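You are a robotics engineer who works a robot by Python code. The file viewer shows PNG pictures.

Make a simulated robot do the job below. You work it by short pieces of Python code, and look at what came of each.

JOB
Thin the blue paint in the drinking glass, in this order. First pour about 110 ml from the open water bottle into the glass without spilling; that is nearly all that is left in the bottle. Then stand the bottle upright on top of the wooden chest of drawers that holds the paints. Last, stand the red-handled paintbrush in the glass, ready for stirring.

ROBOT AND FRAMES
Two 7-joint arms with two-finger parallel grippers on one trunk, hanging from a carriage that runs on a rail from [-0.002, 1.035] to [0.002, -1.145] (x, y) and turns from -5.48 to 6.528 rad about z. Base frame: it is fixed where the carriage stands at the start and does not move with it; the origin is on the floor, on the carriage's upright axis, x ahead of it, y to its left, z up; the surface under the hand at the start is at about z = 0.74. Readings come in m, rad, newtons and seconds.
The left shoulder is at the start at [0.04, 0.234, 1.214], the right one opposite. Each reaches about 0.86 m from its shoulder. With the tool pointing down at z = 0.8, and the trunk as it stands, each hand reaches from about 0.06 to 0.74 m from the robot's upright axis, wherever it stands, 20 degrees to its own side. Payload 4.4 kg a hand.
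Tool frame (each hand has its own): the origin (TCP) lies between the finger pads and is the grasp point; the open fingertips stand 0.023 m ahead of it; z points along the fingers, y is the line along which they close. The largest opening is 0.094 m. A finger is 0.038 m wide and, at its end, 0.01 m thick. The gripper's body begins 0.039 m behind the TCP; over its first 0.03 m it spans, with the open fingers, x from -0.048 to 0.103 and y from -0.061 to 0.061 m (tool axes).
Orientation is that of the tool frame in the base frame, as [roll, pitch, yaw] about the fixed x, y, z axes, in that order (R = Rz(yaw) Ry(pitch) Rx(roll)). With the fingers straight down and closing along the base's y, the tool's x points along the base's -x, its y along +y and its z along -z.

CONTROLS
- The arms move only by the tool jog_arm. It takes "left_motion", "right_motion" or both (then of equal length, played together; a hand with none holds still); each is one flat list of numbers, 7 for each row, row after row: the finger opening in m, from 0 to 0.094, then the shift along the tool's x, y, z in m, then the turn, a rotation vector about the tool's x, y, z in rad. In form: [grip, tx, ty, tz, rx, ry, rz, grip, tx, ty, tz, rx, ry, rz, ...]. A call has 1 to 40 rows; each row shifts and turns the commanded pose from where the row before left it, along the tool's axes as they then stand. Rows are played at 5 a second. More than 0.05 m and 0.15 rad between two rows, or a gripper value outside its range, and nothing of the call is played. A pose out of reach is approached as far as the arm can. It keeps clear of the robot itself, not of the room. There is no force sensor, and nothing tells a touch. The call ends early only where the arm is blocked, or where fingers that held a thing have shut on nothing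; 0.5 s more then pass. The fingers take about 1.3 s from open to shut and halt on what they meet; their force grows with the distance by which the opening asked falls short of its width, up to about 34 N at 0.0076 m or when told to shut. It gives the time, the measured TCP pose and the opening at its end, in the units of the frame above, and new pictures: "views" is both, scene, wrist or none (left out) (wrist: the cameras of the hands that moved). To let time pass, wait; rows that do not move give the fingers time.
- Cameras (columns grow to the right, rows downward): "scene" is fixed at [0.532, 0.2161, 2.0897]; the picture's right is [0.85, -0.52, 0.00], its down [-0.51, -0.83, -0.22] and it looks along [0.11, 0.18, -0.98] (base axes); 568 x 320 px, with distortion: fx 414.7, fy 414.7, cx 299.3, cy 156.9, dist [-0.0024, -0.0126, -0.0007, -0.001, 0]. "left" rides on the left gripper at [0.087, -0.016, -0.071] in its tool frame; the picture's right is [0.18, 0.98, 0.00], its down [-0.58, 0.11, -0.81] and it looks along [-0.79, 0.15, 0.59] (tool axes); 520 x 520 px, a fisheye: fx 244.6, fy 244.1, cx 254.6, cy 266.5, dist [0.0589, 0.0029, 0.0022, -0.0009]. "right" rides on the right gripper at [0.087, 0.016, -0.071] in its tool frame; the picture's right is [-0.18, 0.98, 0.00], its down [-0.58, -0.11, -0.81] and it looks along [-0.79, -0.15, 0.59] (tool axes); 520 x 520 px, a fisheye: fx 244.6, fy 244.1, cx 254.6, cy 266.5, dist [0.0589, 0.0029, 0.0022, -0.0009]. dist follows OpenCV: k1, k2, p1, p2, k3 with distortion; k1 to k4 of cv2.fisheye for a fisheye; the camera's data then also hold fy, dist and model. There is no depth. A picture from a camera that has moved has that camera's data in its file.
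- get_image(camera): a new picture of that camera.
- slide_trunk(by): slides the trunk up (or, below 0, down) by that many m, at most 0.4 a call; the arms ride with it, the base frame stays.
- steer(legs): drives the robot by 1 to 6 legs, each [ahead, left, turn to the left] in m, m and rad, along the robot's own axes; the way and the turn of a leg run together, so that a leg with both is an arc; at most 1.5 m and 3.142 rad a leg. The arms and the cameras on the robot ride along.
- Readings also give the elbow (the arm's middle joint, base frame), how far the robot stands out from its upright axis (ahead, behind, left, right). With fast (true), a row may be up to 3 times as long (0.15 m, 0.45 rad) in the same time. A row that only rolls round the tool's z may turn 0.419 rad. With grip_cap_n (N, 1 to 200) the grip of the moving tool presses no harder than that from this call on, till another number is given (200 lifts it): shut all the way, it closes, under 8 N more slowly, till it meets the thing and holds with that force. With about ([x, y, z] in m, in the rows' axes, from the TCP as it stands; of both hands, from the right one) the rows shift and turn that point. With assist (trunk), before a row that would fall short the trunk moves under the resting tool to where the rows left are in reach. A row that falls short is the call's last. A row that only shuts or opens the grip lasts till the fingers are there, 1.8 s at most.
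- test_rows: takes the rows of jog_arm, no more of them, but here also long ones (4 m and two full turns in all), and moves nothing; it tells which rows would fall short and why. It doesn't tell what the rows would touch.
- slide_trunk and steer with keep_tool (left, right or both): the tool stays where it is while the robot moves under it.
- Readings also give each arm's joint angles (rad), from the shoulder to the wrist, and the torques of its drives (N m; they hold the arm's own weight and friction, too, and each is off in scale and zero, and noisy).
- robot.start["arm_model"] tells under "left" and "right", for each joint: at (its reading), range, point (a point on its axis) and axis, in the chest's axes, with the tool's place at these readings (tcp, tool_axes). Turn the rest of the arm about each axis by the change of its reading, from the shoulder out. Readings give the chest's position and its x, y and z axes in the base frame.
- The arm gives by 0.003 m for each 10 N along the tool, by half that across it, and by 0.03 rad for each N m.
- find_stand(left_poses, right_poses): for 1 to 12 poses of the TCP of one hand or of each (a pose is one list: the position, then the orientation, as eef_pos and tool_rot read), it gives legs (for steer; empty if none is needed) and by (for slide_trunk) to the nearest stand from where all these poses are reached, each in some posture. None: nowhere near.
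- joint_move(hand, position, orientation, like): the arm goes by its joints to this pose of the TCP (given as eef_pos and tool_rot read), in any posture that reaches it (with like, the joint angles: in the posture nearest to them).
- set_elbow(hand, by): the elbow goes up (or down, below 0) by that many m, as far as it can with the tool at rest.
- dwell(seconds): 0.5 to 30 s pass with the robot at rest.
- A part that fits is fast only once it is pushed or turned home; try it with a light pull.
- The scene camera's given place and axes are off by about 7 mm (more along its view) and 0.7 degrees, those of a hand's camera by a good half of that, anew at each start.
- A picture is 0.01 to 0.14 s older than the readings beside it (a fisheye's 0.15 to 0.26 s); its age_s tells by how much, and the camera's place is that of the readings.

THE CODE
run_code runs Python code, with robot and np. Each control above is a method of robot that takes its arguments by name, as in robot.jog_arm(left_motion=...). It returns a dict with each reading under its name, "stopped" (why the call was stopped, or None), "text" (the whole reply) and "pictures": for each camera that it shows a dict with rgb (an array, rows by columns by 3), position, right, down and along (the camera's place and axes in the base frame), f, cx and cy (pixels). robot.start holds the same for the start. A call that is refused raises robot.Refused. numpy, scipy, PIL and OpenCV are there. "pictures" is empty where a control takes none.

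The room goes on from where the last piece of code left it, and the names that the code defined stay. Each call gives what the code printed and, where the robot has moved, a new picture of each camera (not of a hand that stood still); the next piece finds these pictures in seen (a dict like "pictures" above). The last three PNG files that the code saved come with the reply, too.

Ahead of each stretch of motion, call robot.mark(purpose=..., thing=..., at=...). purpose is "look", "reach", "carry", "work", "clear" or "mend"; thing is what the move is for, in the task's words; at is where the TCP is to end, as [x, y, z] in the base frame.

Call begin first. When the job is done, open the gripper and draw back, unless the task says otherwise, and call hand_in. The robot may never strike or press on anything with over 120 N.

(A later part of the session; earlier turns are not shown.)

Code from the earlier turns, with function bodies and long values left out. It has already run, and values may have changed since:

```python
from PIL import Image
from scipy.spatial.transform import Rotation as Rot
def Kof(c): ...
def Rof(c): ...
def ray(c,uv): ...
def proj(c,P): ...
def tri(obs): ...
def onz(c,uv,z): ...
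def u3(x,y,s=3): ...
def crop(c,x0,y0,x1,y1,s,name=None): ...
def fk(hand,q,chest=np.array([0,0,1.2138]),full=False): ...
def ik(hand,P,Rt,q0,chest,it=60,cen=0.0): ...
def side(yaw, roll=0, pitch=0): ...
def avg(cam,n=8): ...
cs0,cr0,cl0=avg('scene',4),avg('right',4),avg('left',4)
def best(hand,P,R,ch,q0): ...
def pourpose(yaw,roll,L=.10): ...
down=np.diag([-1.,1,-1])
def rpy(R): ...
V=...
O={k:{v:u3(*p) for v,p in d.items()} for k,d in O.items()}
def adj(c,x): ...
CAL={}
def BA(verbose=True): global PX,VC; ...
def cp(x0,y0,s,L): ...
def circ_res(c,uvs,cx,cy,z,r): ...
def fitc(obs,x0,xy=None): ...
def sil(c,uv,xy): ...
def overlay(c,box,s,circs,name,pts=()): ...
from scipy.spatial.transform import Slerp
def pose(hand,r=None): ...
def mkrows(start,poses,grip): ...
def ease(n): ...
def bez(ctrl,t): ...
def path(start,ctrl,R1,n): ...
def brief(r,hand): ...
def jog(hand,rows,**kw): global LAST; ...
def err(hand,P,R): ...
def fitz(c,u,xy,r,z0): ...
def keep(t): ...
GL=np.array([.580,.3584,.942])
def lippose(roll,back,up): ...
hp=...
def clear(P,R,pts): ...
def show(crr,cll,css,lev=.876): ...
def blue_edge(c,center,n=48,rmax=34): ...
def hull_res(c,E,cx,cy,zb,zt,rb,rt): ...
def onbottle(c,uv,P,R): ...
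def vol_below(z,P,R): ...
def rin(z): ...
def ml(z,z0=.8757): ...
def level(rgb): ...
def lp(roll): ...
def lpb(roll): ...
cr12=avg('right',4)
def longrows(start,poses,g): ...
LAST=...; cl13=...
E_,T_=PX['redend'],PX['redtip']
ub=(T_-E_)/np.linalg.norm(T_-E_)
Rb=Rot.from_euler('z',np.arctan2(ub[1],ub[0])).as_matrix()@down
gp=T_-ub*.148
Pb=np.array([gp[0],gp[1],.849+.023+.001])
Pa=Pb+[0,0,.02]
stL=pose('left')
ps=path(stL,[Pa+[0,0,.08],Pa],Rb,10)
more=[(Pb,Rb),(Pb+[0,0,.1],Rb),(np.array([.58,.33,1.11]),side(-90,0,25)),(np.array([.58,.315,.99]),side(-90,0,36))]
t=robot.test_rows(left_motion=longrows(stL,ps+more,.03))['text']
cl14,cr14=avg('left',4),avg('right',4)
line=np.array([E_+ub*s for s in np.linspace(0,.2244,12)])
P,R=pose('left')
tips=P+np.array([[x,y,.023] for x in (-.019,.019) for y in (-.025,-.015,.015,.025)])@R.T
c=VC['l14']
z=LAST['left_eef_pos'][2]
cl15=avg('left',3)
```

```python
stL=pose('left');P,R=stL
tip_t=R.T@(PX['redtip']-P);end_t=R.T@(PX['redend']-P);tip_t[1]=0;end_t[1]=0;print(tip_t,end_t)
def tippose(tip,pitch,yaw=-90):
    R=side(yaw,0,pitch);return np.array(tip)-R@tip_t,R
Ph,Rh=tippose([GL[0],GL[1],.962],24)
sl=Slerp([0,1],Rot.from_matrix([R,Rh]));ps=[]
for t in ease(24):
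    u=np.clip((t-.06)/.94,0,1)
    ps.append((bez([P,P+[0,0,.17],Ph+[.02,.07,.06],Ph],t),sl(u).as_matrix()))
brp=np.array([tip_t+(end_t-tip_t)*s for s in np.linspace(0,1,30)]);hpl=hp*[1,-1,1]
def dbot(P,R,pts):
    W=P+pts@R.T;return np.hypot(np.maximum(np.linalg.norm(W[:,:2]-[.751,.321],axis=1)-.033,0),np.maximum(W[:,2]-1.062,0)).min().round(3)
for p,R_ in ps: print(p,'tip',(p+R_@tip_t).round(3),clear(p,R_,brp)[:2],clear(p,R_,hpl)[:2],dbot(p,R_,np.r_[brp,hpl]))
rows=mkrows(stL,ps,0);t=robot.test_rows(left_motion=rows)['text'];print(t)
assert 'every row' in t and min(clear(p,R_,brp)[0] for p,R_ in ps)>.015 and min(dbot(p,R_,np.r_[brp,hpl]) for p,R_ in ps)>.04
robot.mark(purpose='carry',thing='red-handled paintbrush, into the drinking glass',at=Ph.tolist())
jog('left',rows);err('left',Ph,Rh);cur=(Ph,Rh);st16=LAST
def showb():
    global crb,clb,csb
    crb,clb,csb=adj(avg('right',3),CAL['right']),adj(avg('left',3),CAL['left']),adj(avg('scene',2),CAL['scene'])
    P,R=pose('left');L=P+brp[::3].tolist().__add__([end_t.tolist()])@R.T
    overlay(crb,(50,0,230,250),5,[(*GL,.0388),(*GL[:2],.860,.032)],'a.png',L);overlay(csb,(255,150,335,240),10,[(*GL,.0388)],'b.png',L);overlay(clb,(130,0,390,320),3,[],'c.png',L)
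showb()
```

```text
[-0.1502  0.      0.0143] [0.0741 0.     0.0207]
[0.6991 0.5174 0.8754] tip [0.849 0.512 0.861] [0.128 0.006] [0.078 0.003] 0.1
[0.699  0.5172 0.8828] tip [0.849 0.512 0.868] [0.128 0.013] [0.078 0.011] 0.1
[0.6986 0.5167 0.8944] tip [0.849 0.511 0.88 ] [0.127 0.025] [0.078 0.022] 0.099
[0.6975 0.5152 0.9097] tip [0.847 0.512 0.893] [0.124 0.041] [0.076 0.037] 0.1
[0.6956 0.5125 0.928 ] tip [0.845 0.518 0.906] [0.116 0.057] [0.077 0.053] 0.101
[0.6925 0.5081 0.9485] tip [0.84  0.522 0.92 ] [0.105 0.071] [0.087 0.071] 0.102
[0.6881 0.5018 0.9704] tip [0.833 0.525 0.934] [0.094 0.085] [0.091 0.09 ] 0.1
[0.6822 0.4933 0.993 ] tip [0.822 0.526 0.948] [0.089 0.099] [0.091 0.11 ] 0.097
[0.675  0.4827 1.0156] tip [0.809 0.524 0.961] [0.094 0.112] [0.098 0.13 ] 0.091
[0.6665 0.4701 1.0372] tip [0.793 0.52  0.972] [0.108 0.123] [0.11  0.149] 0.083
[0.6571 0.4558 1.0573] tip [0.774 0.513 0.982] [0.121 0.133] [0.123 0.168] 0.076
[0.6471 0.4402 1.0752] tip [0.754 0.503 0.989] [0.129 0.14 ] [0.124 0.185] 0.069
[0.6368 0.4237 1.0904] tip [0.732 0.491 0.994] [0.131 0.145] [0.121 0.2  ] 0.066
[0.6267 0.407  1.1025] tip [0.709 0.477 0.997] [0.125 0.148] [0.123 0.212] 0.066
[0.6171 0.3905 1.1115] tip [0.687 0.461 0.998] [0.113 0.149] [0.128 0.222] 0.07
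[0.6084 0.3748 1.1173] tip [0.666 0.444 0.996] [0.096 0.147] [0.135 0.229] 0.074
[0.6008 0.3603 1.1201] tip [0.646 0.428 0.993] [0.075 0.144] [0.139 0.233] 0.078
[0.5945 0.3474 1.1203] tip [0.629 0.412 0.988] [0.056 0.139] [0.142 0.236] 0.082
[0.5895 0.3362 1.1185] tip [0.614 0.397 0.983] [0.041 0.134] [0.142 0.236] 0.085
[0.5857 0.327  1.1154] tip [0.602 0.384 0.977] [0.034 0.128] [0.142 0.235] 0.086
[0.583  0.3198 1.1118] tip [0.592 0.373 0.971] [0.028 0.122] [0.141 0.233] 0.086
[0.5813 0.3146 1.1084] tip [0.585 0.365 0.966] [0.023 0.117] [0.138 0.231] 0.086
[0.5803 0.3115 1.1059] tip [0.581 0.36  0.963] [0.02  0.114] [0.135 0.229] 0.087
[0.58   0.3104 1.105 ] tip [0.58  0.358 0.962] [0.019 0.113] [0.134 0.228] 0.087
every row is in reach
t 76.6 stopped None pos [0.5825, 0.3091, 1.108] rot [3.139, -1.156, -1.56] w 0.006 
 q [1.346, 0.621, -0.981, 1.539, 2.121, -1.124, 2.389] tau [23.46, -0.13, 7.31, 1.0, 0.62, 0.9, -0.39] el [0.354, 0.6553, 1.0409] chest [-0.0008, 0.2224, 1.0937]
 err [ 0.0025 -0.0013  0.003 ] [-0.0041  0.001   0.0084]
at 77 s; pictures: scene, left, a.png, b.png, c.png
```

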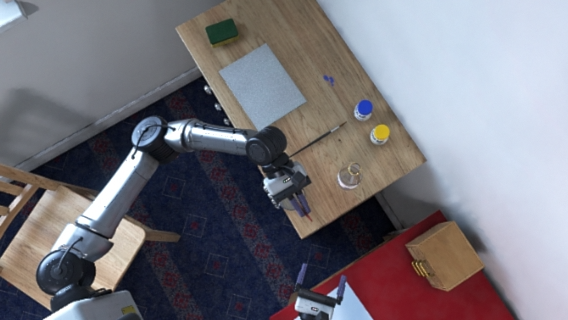

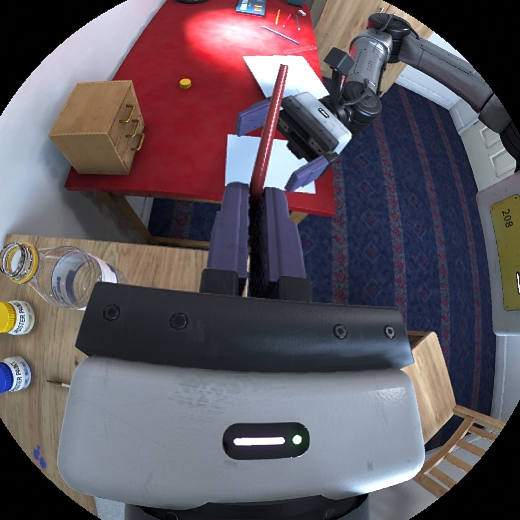

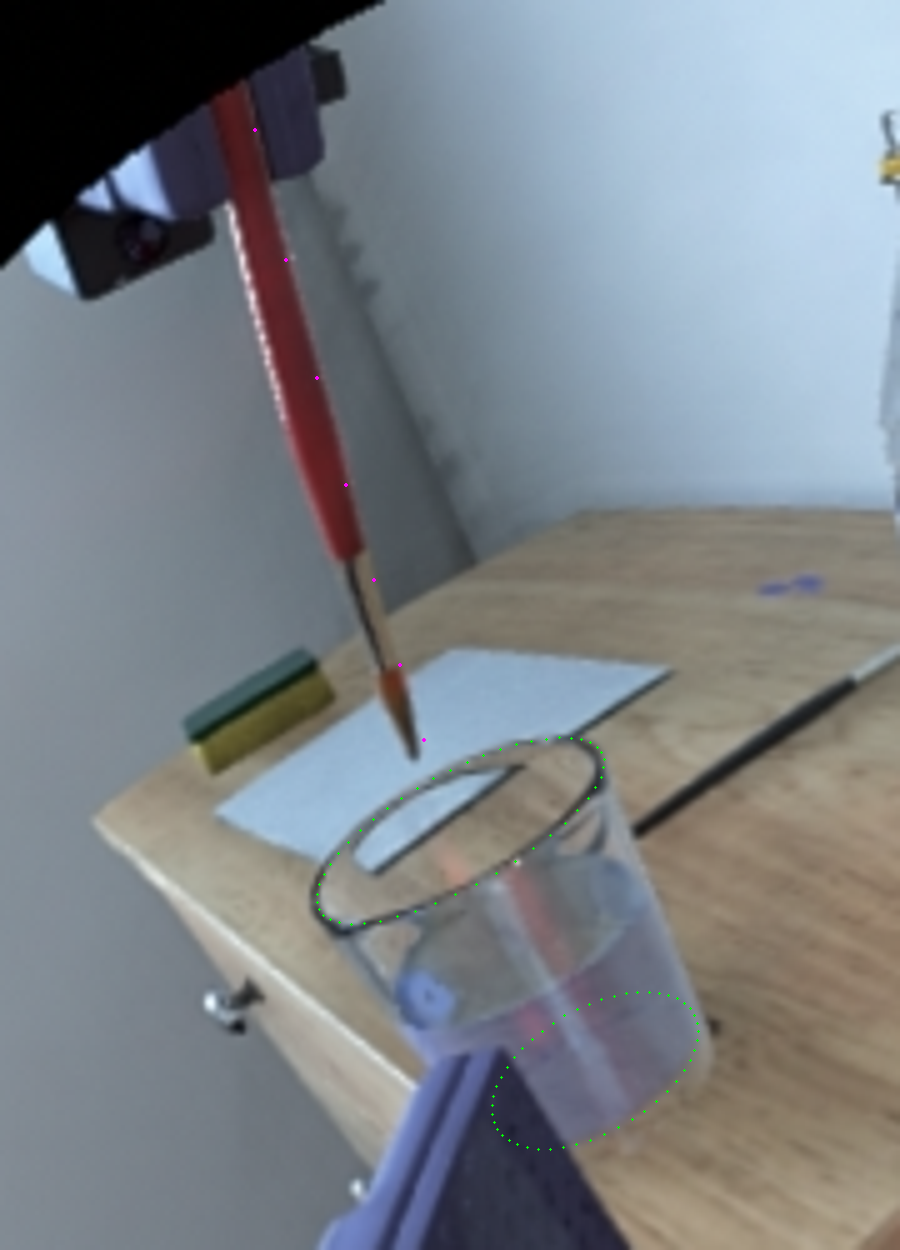

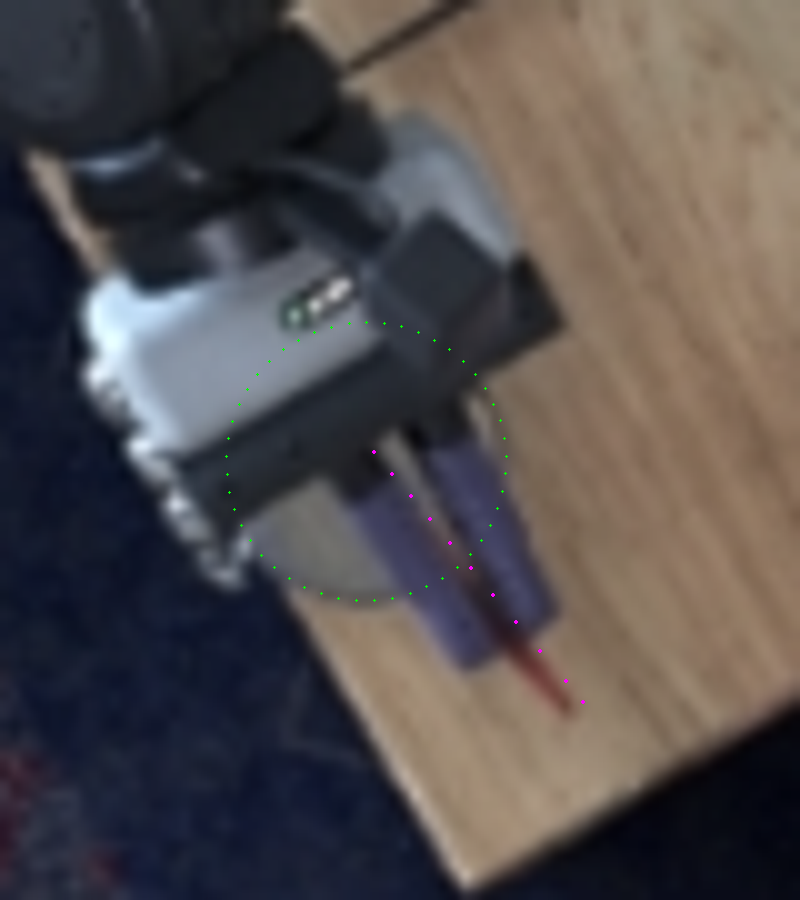

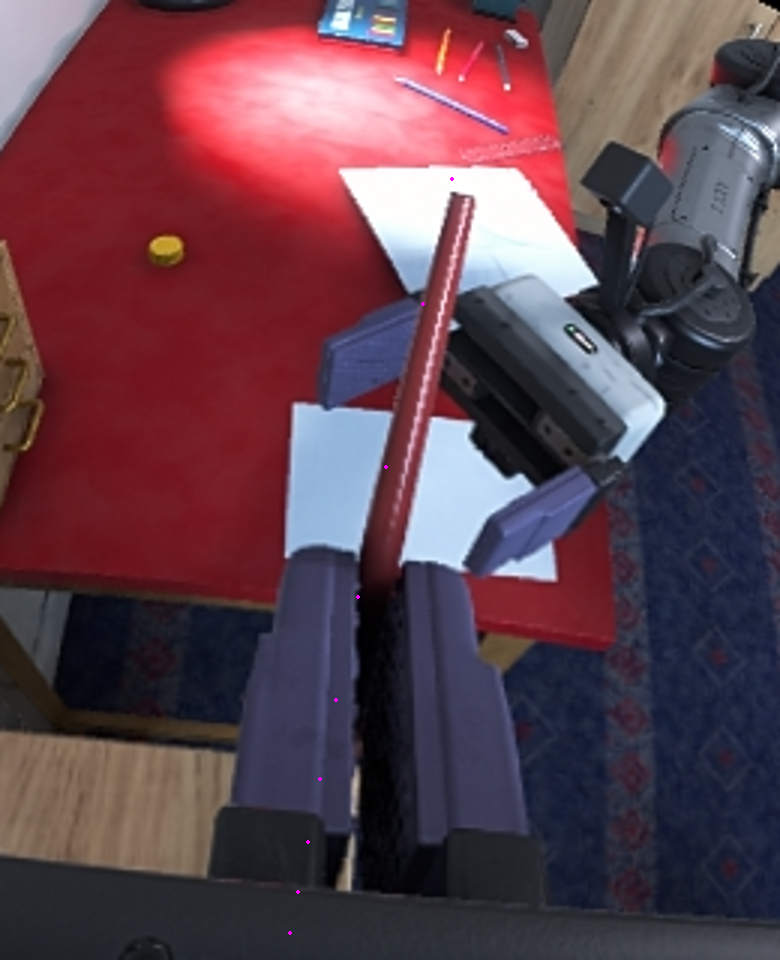

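```python
ps=[tippose([GL[0],GL[1]+.026*t,.962-.0985*t],24+9*t) for t in ease(12)]
for p,R_ in ps:
    a_,b_=p+R_@tip_t,p+R_@end_t;s=(.943-a_[2])/(b_[2]-a_[2]);print(p,'at rim',((a_+s*(b_-a_))-GL)[:2].round(4),clear(p,R_,hpl)[:2],dbot(p,R_,hpl))
rows=mkrows(cur,ps,0);t=robot.test_rows(left_motion=rows)['text'];print(t);assert 'every row' in t
robot.mark(purpose='carry',thing='red-handled paintbrush, into the drinking glass',at=ps[-1][0].tolist())
jog('left',rows);cur=ps[-1];err('left',*cur);showb()
```

```text
[0.58   0.3105 1.1029] at rim [0.     0.0088] [0.132 0.226] 0.087
[0.58   0.3107 1.0972] at rim [0.     0.0077] [0.127 0.22 ] 0.086
[0.58   0.311  1.0884] at rim [0.     0.0059] [0.119 0.211] 0.085
[0.58   0.3114 1.0774] at rim [0.     0.0033] [0.109 0.2  ] 0.083
[0.58   0.3118 1.0649] at rim [ 0.     -0.0002] [0.097 0.188] 0.083
[0.58   0.3124 1.0516] at rim [ 0.     -0.0046] [0.085 0.174] 0.08
[0.58   0.3129 1.0382] at rim [ 0.     -0.0095] [0.073 0.16 ] 0.08
[0.58   0.3134 1.0255] at rim [ 0.     -0.0148] [0.061 0.148] 0.078
[0.58   0.3139 1.0143] at rim [ 0.   -0.02] [0.051 0.136] 0.078
[0.58   0.3143 1.0054] at rim [ 0.     -0.0245] [0.043 0.127] 0.077
[0.58   0.3145 0.9994] at rim [ 0.     -0.0277] [0.037 0.121] 0.077
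[0.58   0.3146 0.9973] at rim [ 0.     -0.0289] [0.035 0.119] 0.077
every row is in reach
t 79.3 stopped None pos [0.5825, 0.3146, 1.0005] rot [3.132, -0.994, -1.559] w 0.006 
 q [1.257, 0.648, -1.096, 1.564, 2.002, -1.107, 2.325] tau [22.39, -0.31, 7.8, 1.14, 0.59, 0.82, -0.37] el [0.3441, 0.6588, 1.0084] chest [-0.0008, 0.2213, 1.0927]
 err [ 0.0025 -0.      0.0032] [0.0008 0.0052 0.0038]
at 80 s; pictures: scene, left, a.png, b.png, c.png
```

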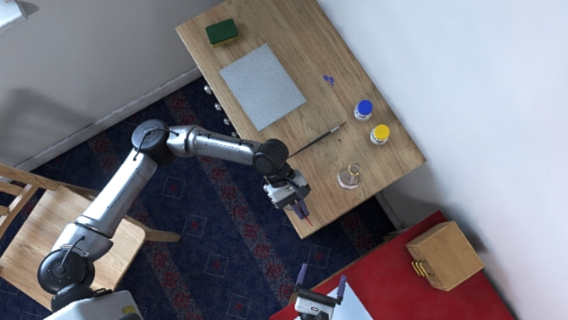

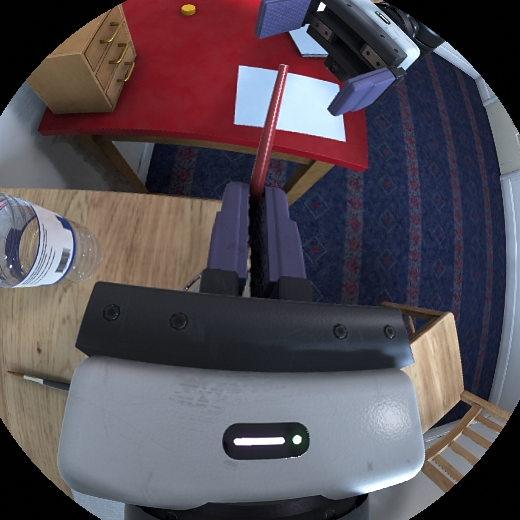

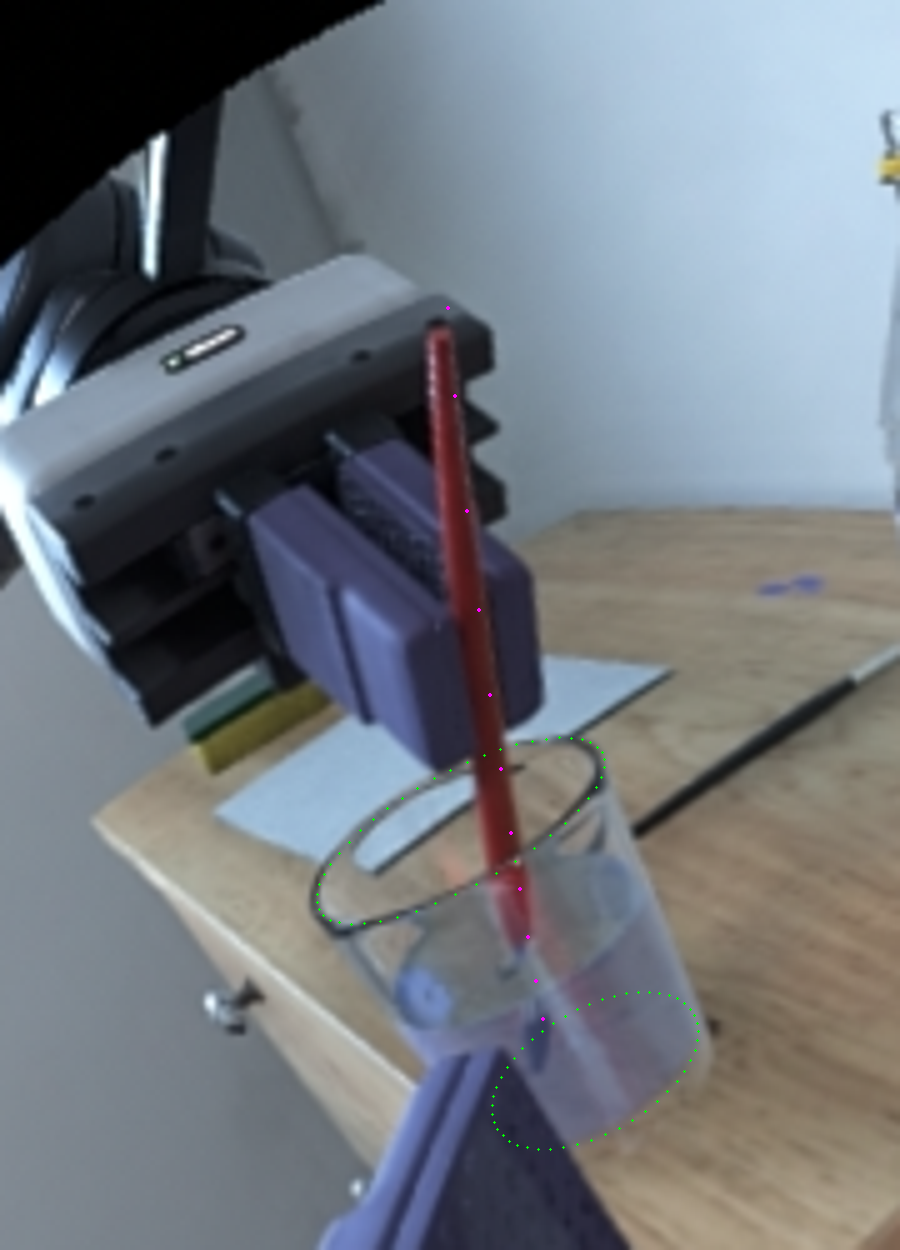

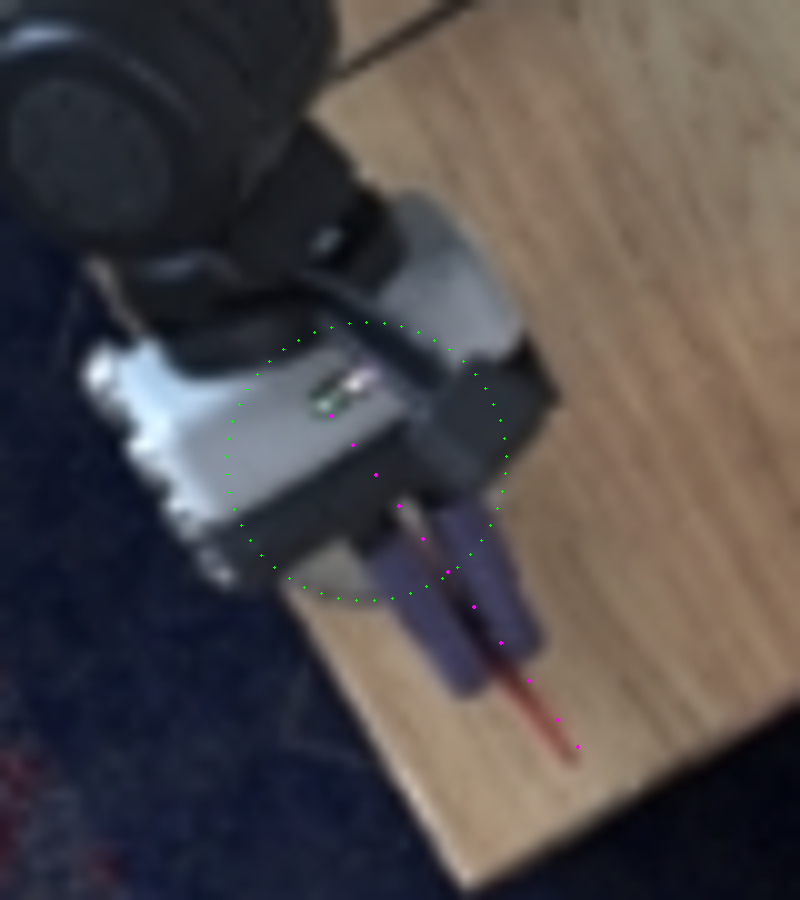

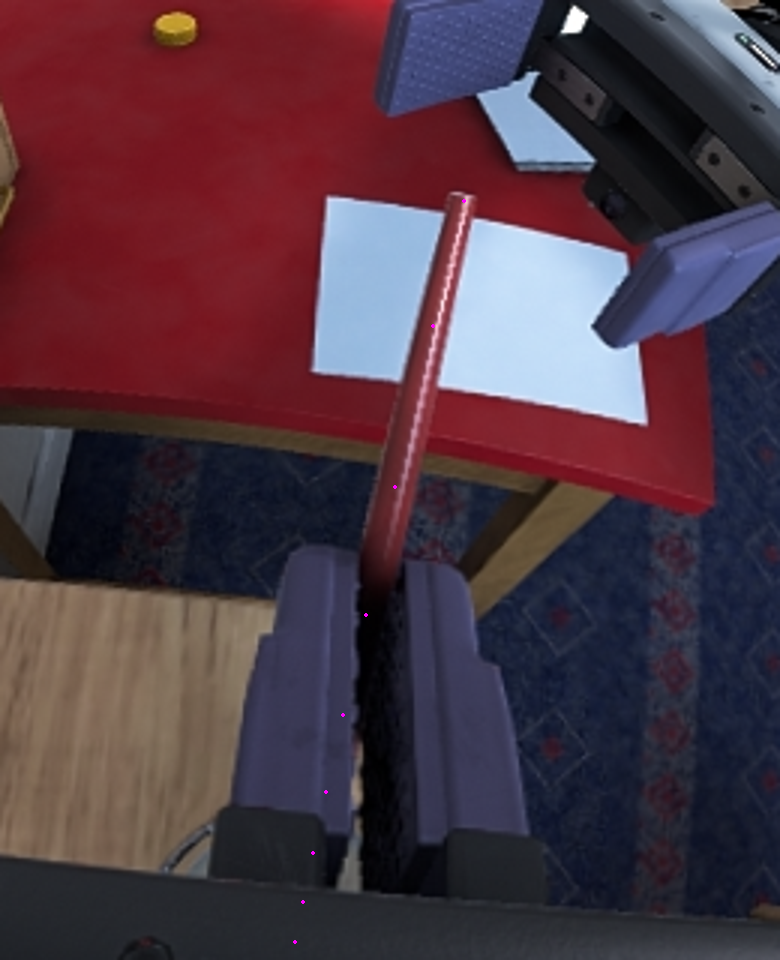

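```python
Pend=cur[0]-cur[1][:,2]*.17+[-.05,0,.01]
robot.mark(purpose='clear',thing='red-handled paintbrush',at=Pend.tolist())
jog('left',[.04,0,0,0,0,0,0]);showb()
```

```text
t 81.5 stopped None pos [0.5823, 0.3145, 1.0004] rot [3.132, -0.994, -1.559] w 0.0397 
 q [1.257, 0.648, -1.096, 1.564, 2.002, -1.107, 2.325] tau [22.72, 0.01, 7.9, 1.38, 0.65, 0.82, -0.36] el [0.3441, 0.6588, 1.0084] chest [-0.001, 0.2213, 1.0927]
at 83 s; pictures: scene, left, a.png, b.png, c.png
```

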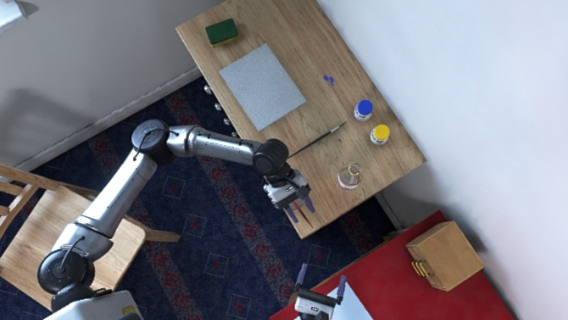

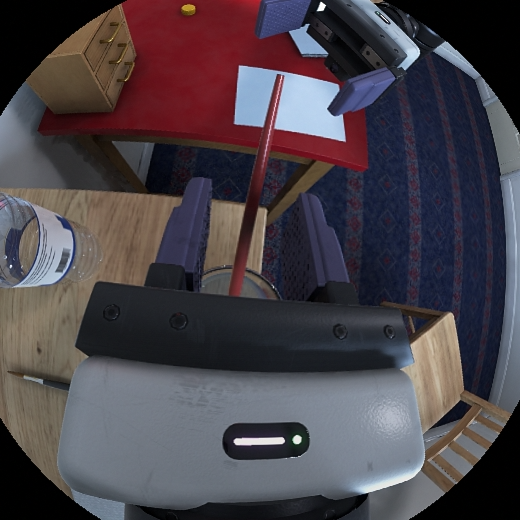

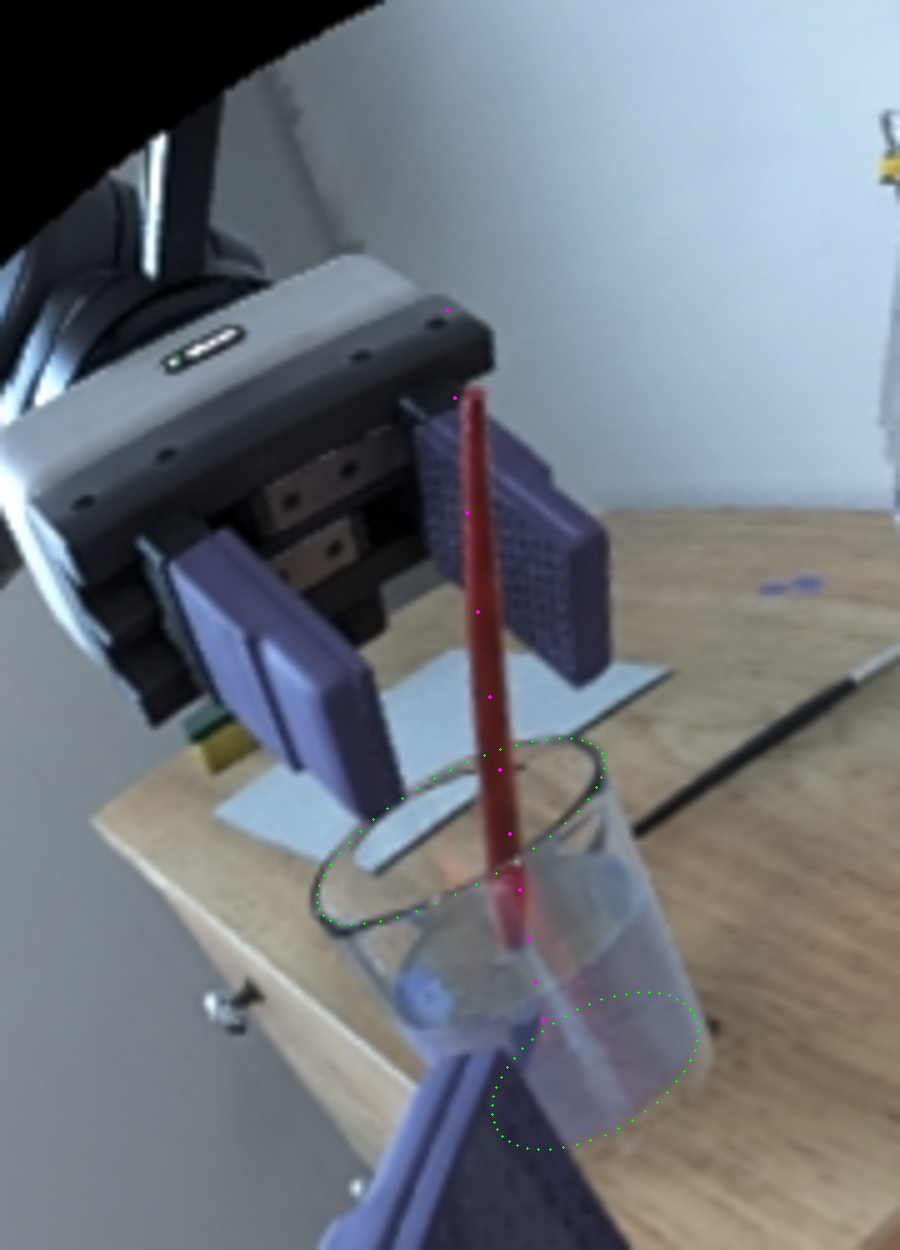

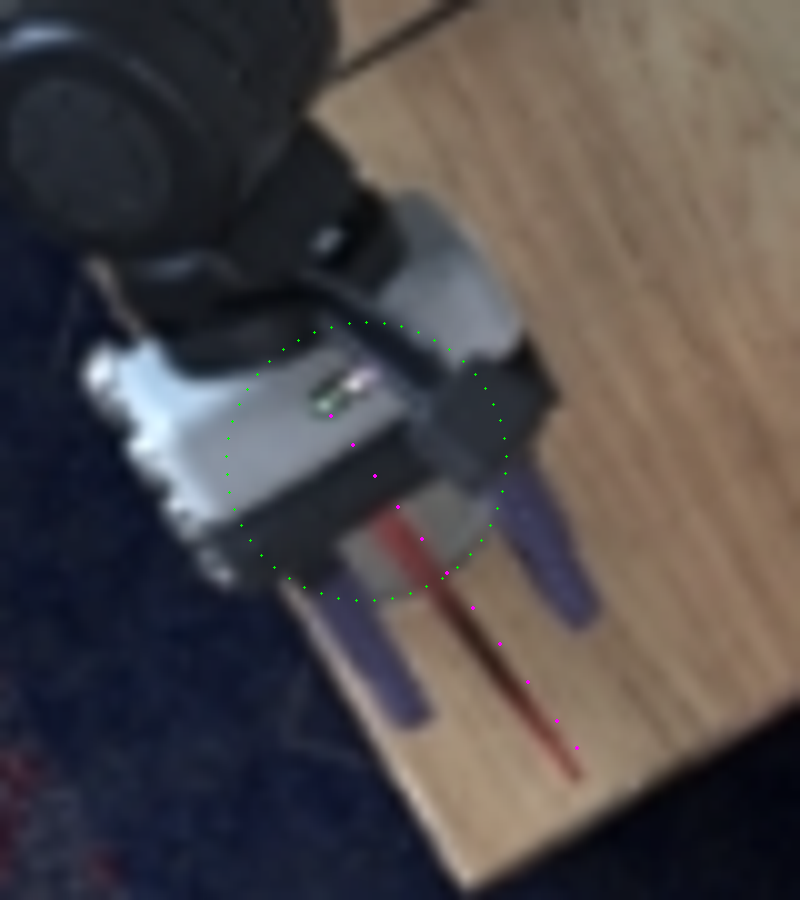

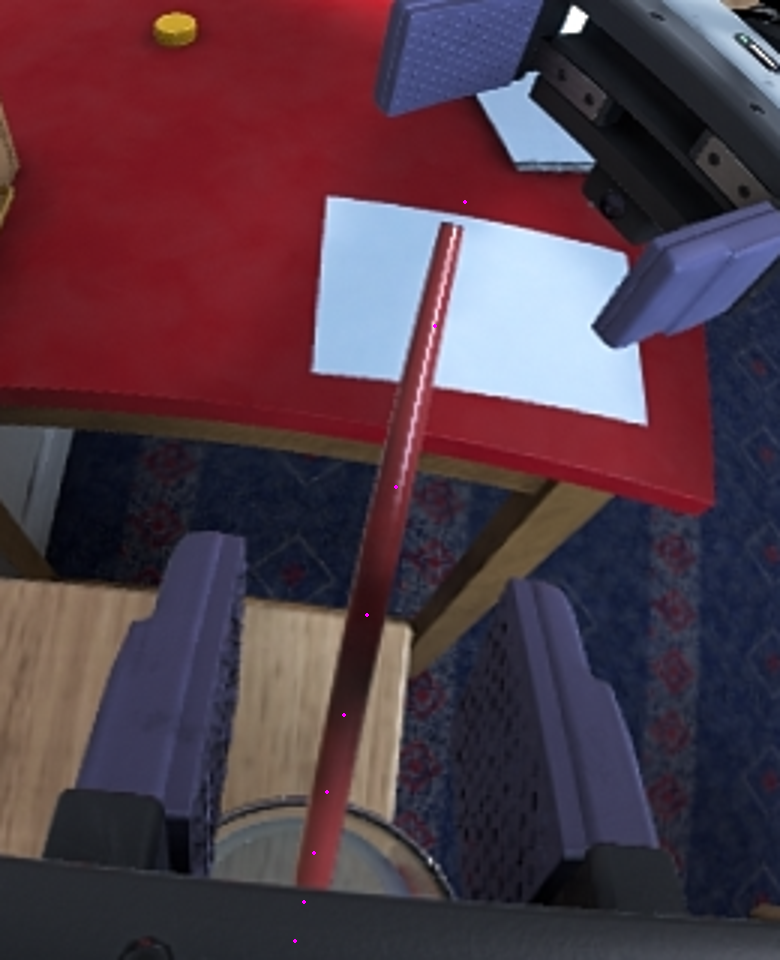

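```python
ps=path(cur,[cur[0]-cur[1][:,2]*.10,Pend],cur[1],8)
rows=mkrows(cur,ps,np.minimum(.094,np.linspace(.05,.12,8)));t=robot.test_rows(left_motion=rows)['text'];print(t);assert 'every row' in t
jog('left',rows)
crf,clf,csf=adj(avg('right',3),CAL['right']),adj(avg('left',3),CAL['left']),avg('scene',2)
overlay(crf,(60,0,380,290),4,[(*GL,.0388),(*GL[:2],.9065,.035)],'a.png');overlay(clf,(60,0,460,330),3,[(*GL[:2],.9065,.035)],'b.png')
Image.fromarray(np.hstack([np.array(crop(c,170,0,490,320,3)) for c in (cs0,csf)])).save('c.png')
```

```text
every row is in reach
t 85.1 stopped None pos [0.5316, 0.4561, 1.1017] rot [-3.137, -0.997, -1.575] w 0.0937 
 q [1.339, 0.939, -0.925, 1.656, 2.217, -1.358, 2.321] tau [19.64, 0.83, 7.48, -0.09, 0.73, 0.72, -0.36] el [0.2795, 0.742, 1.0466] chest [-0.0009, 0.2233, 1.0847]
at 85 s; pictures: scene, left, a.png, b.png, c.png
```

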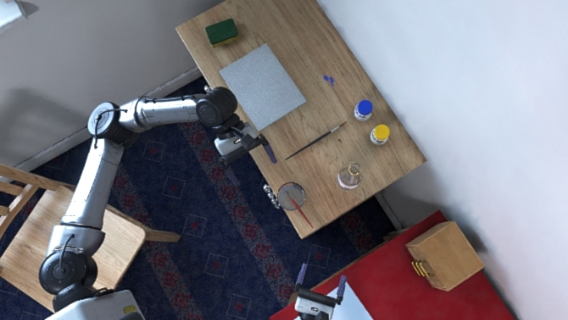

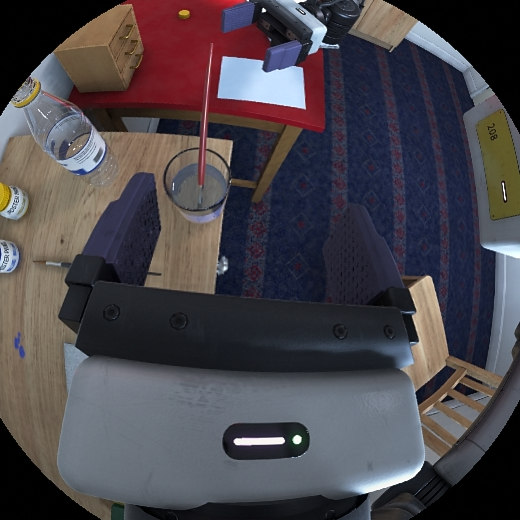

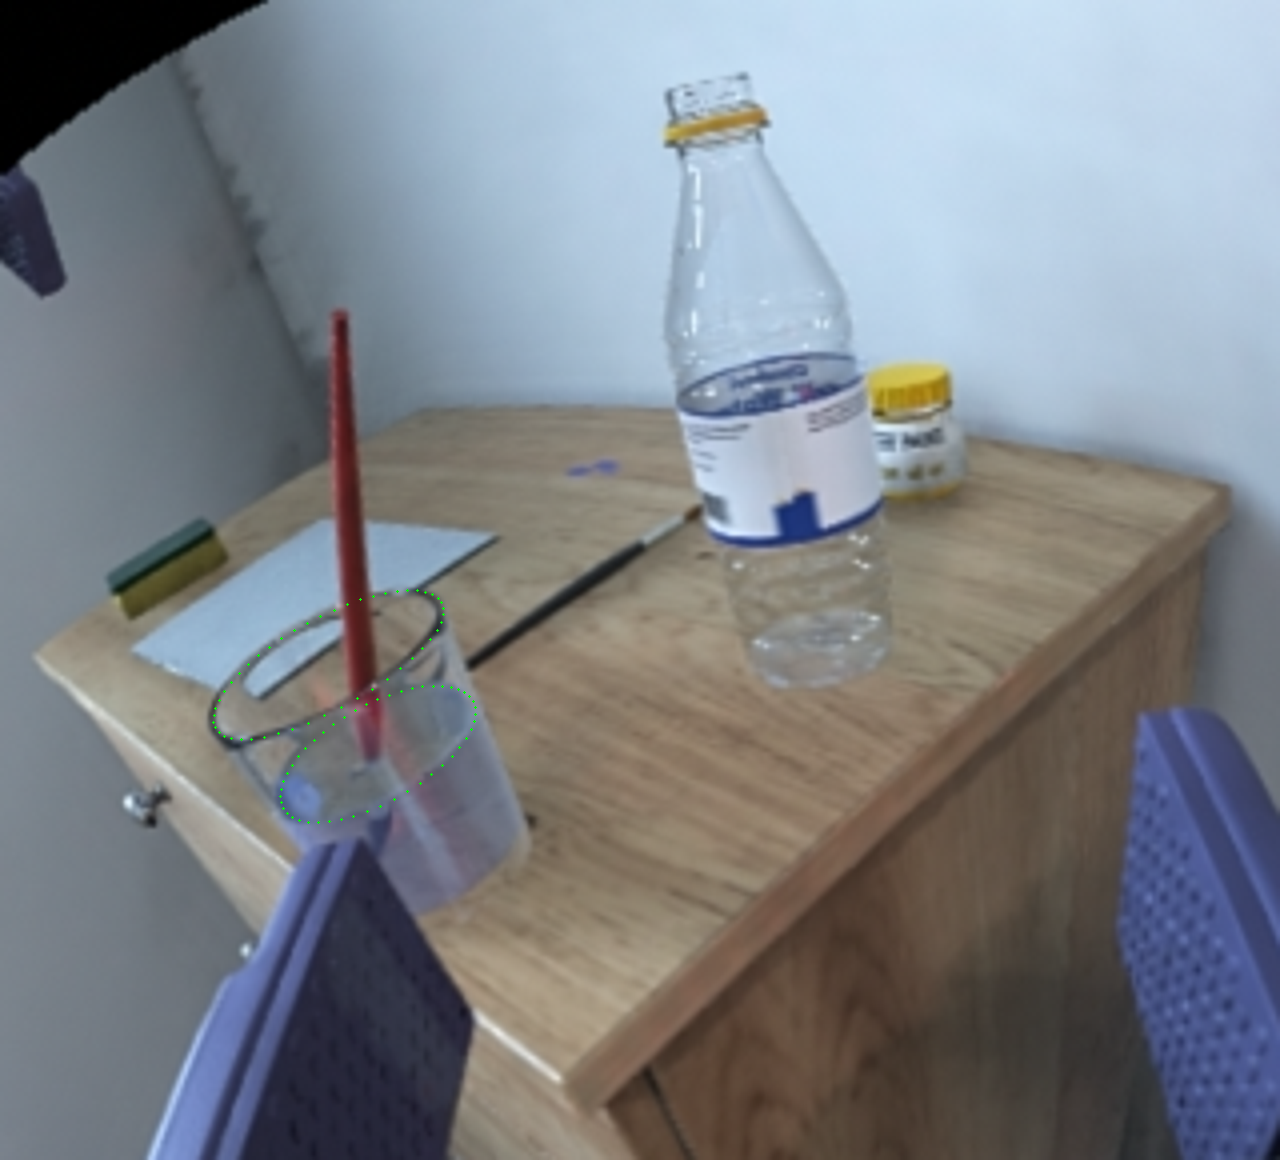

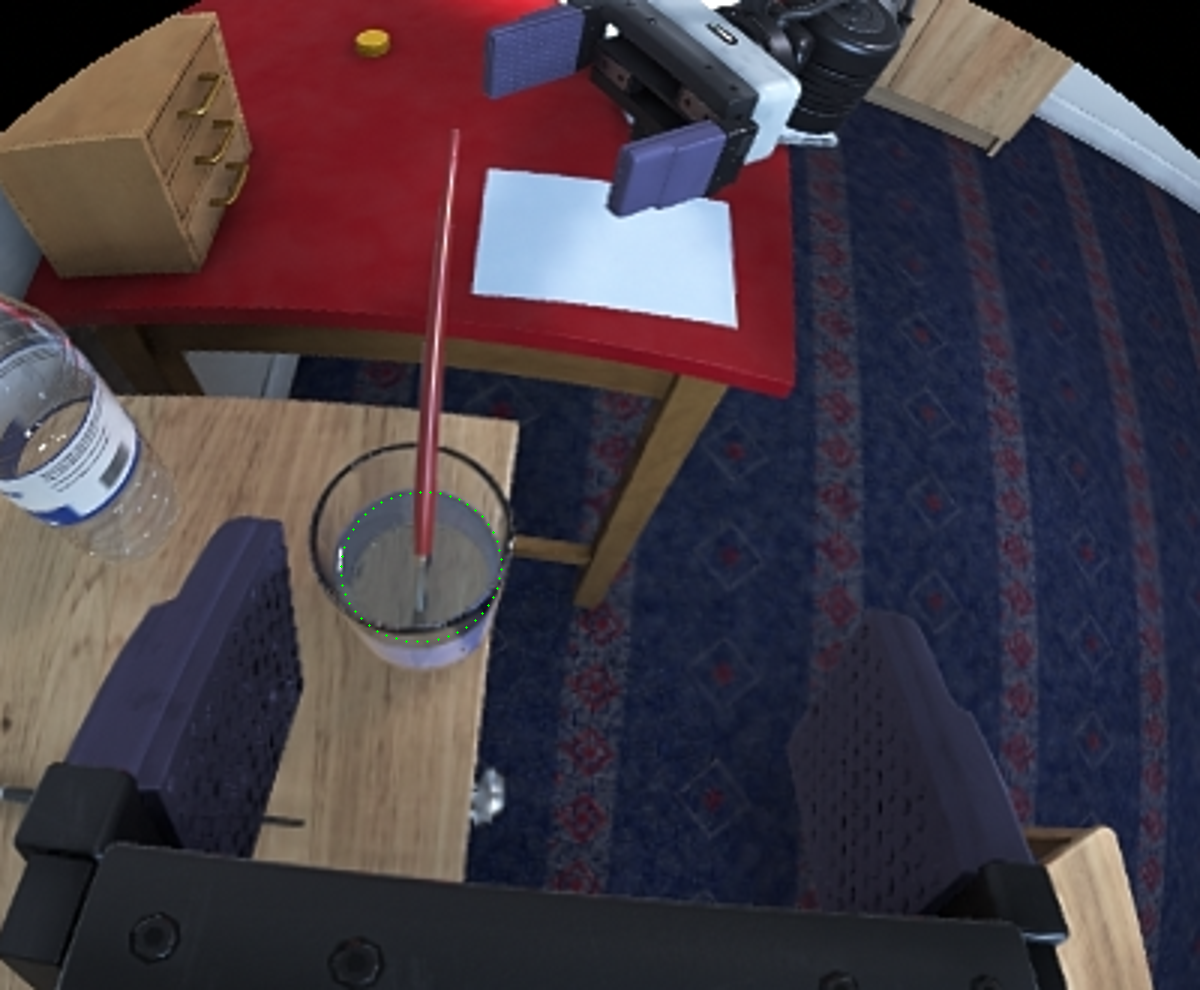

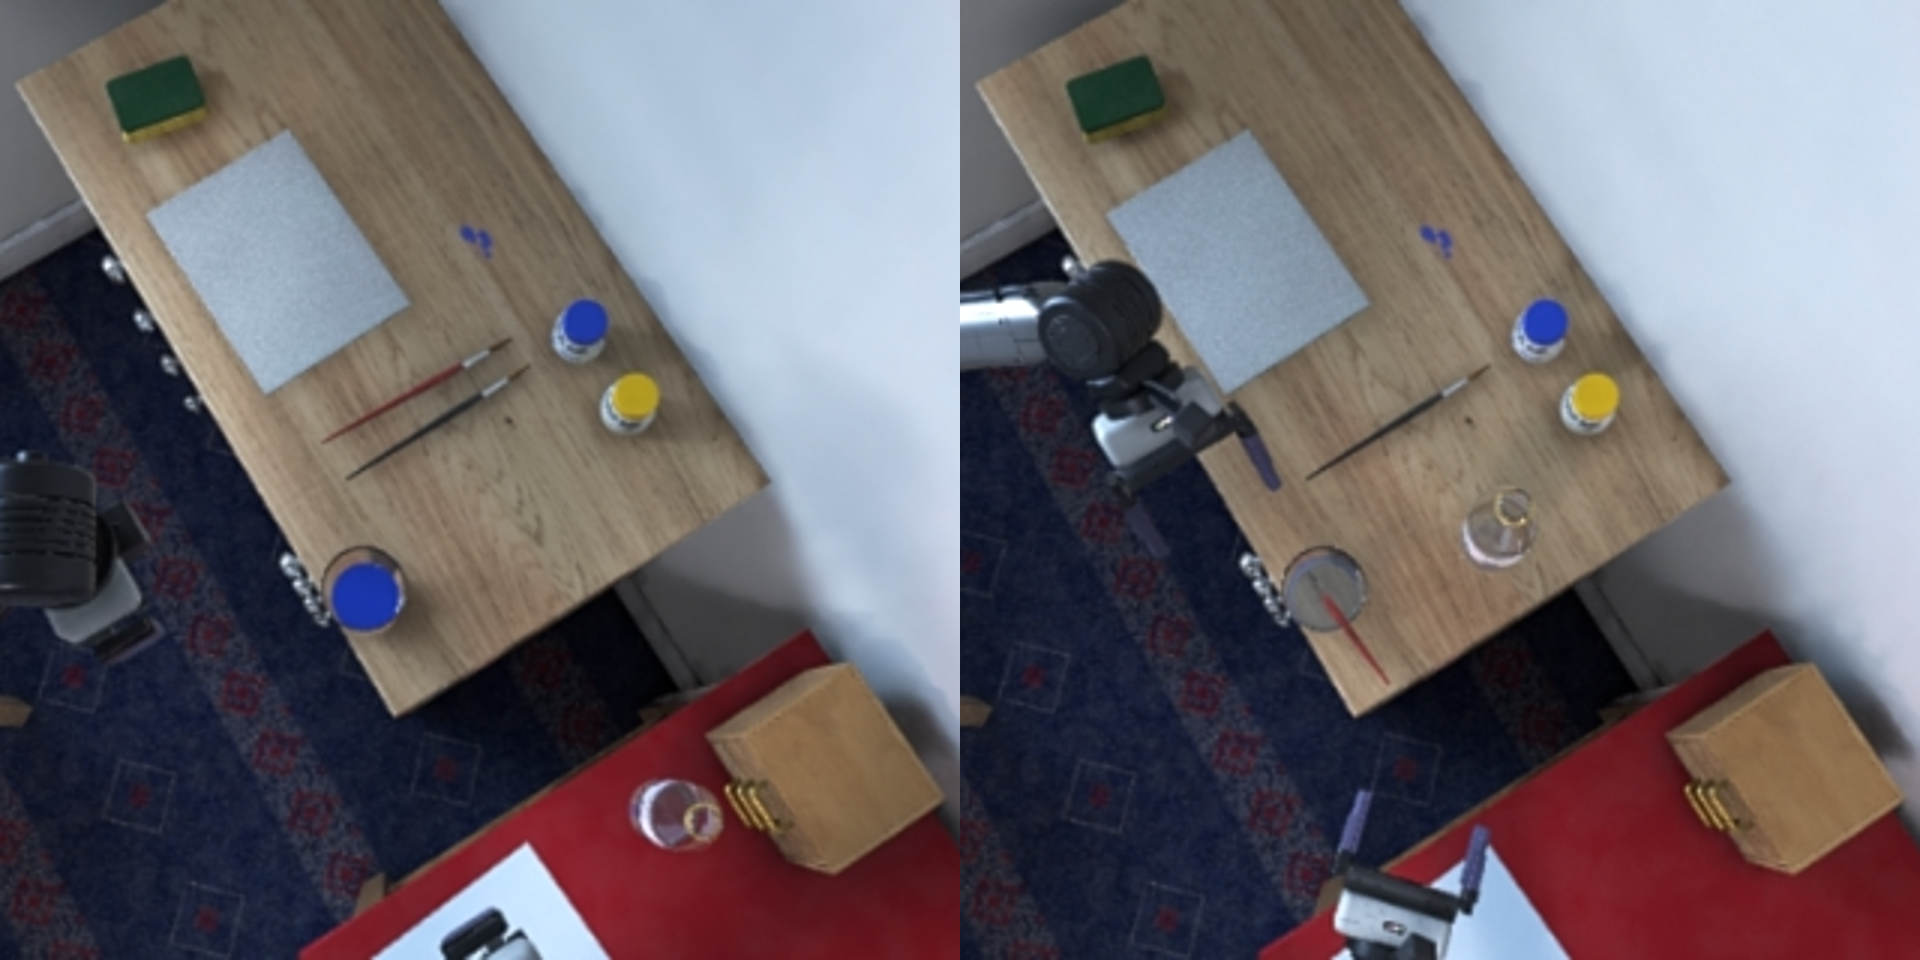

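Request:
hand_in()

```text
Handed in.
```

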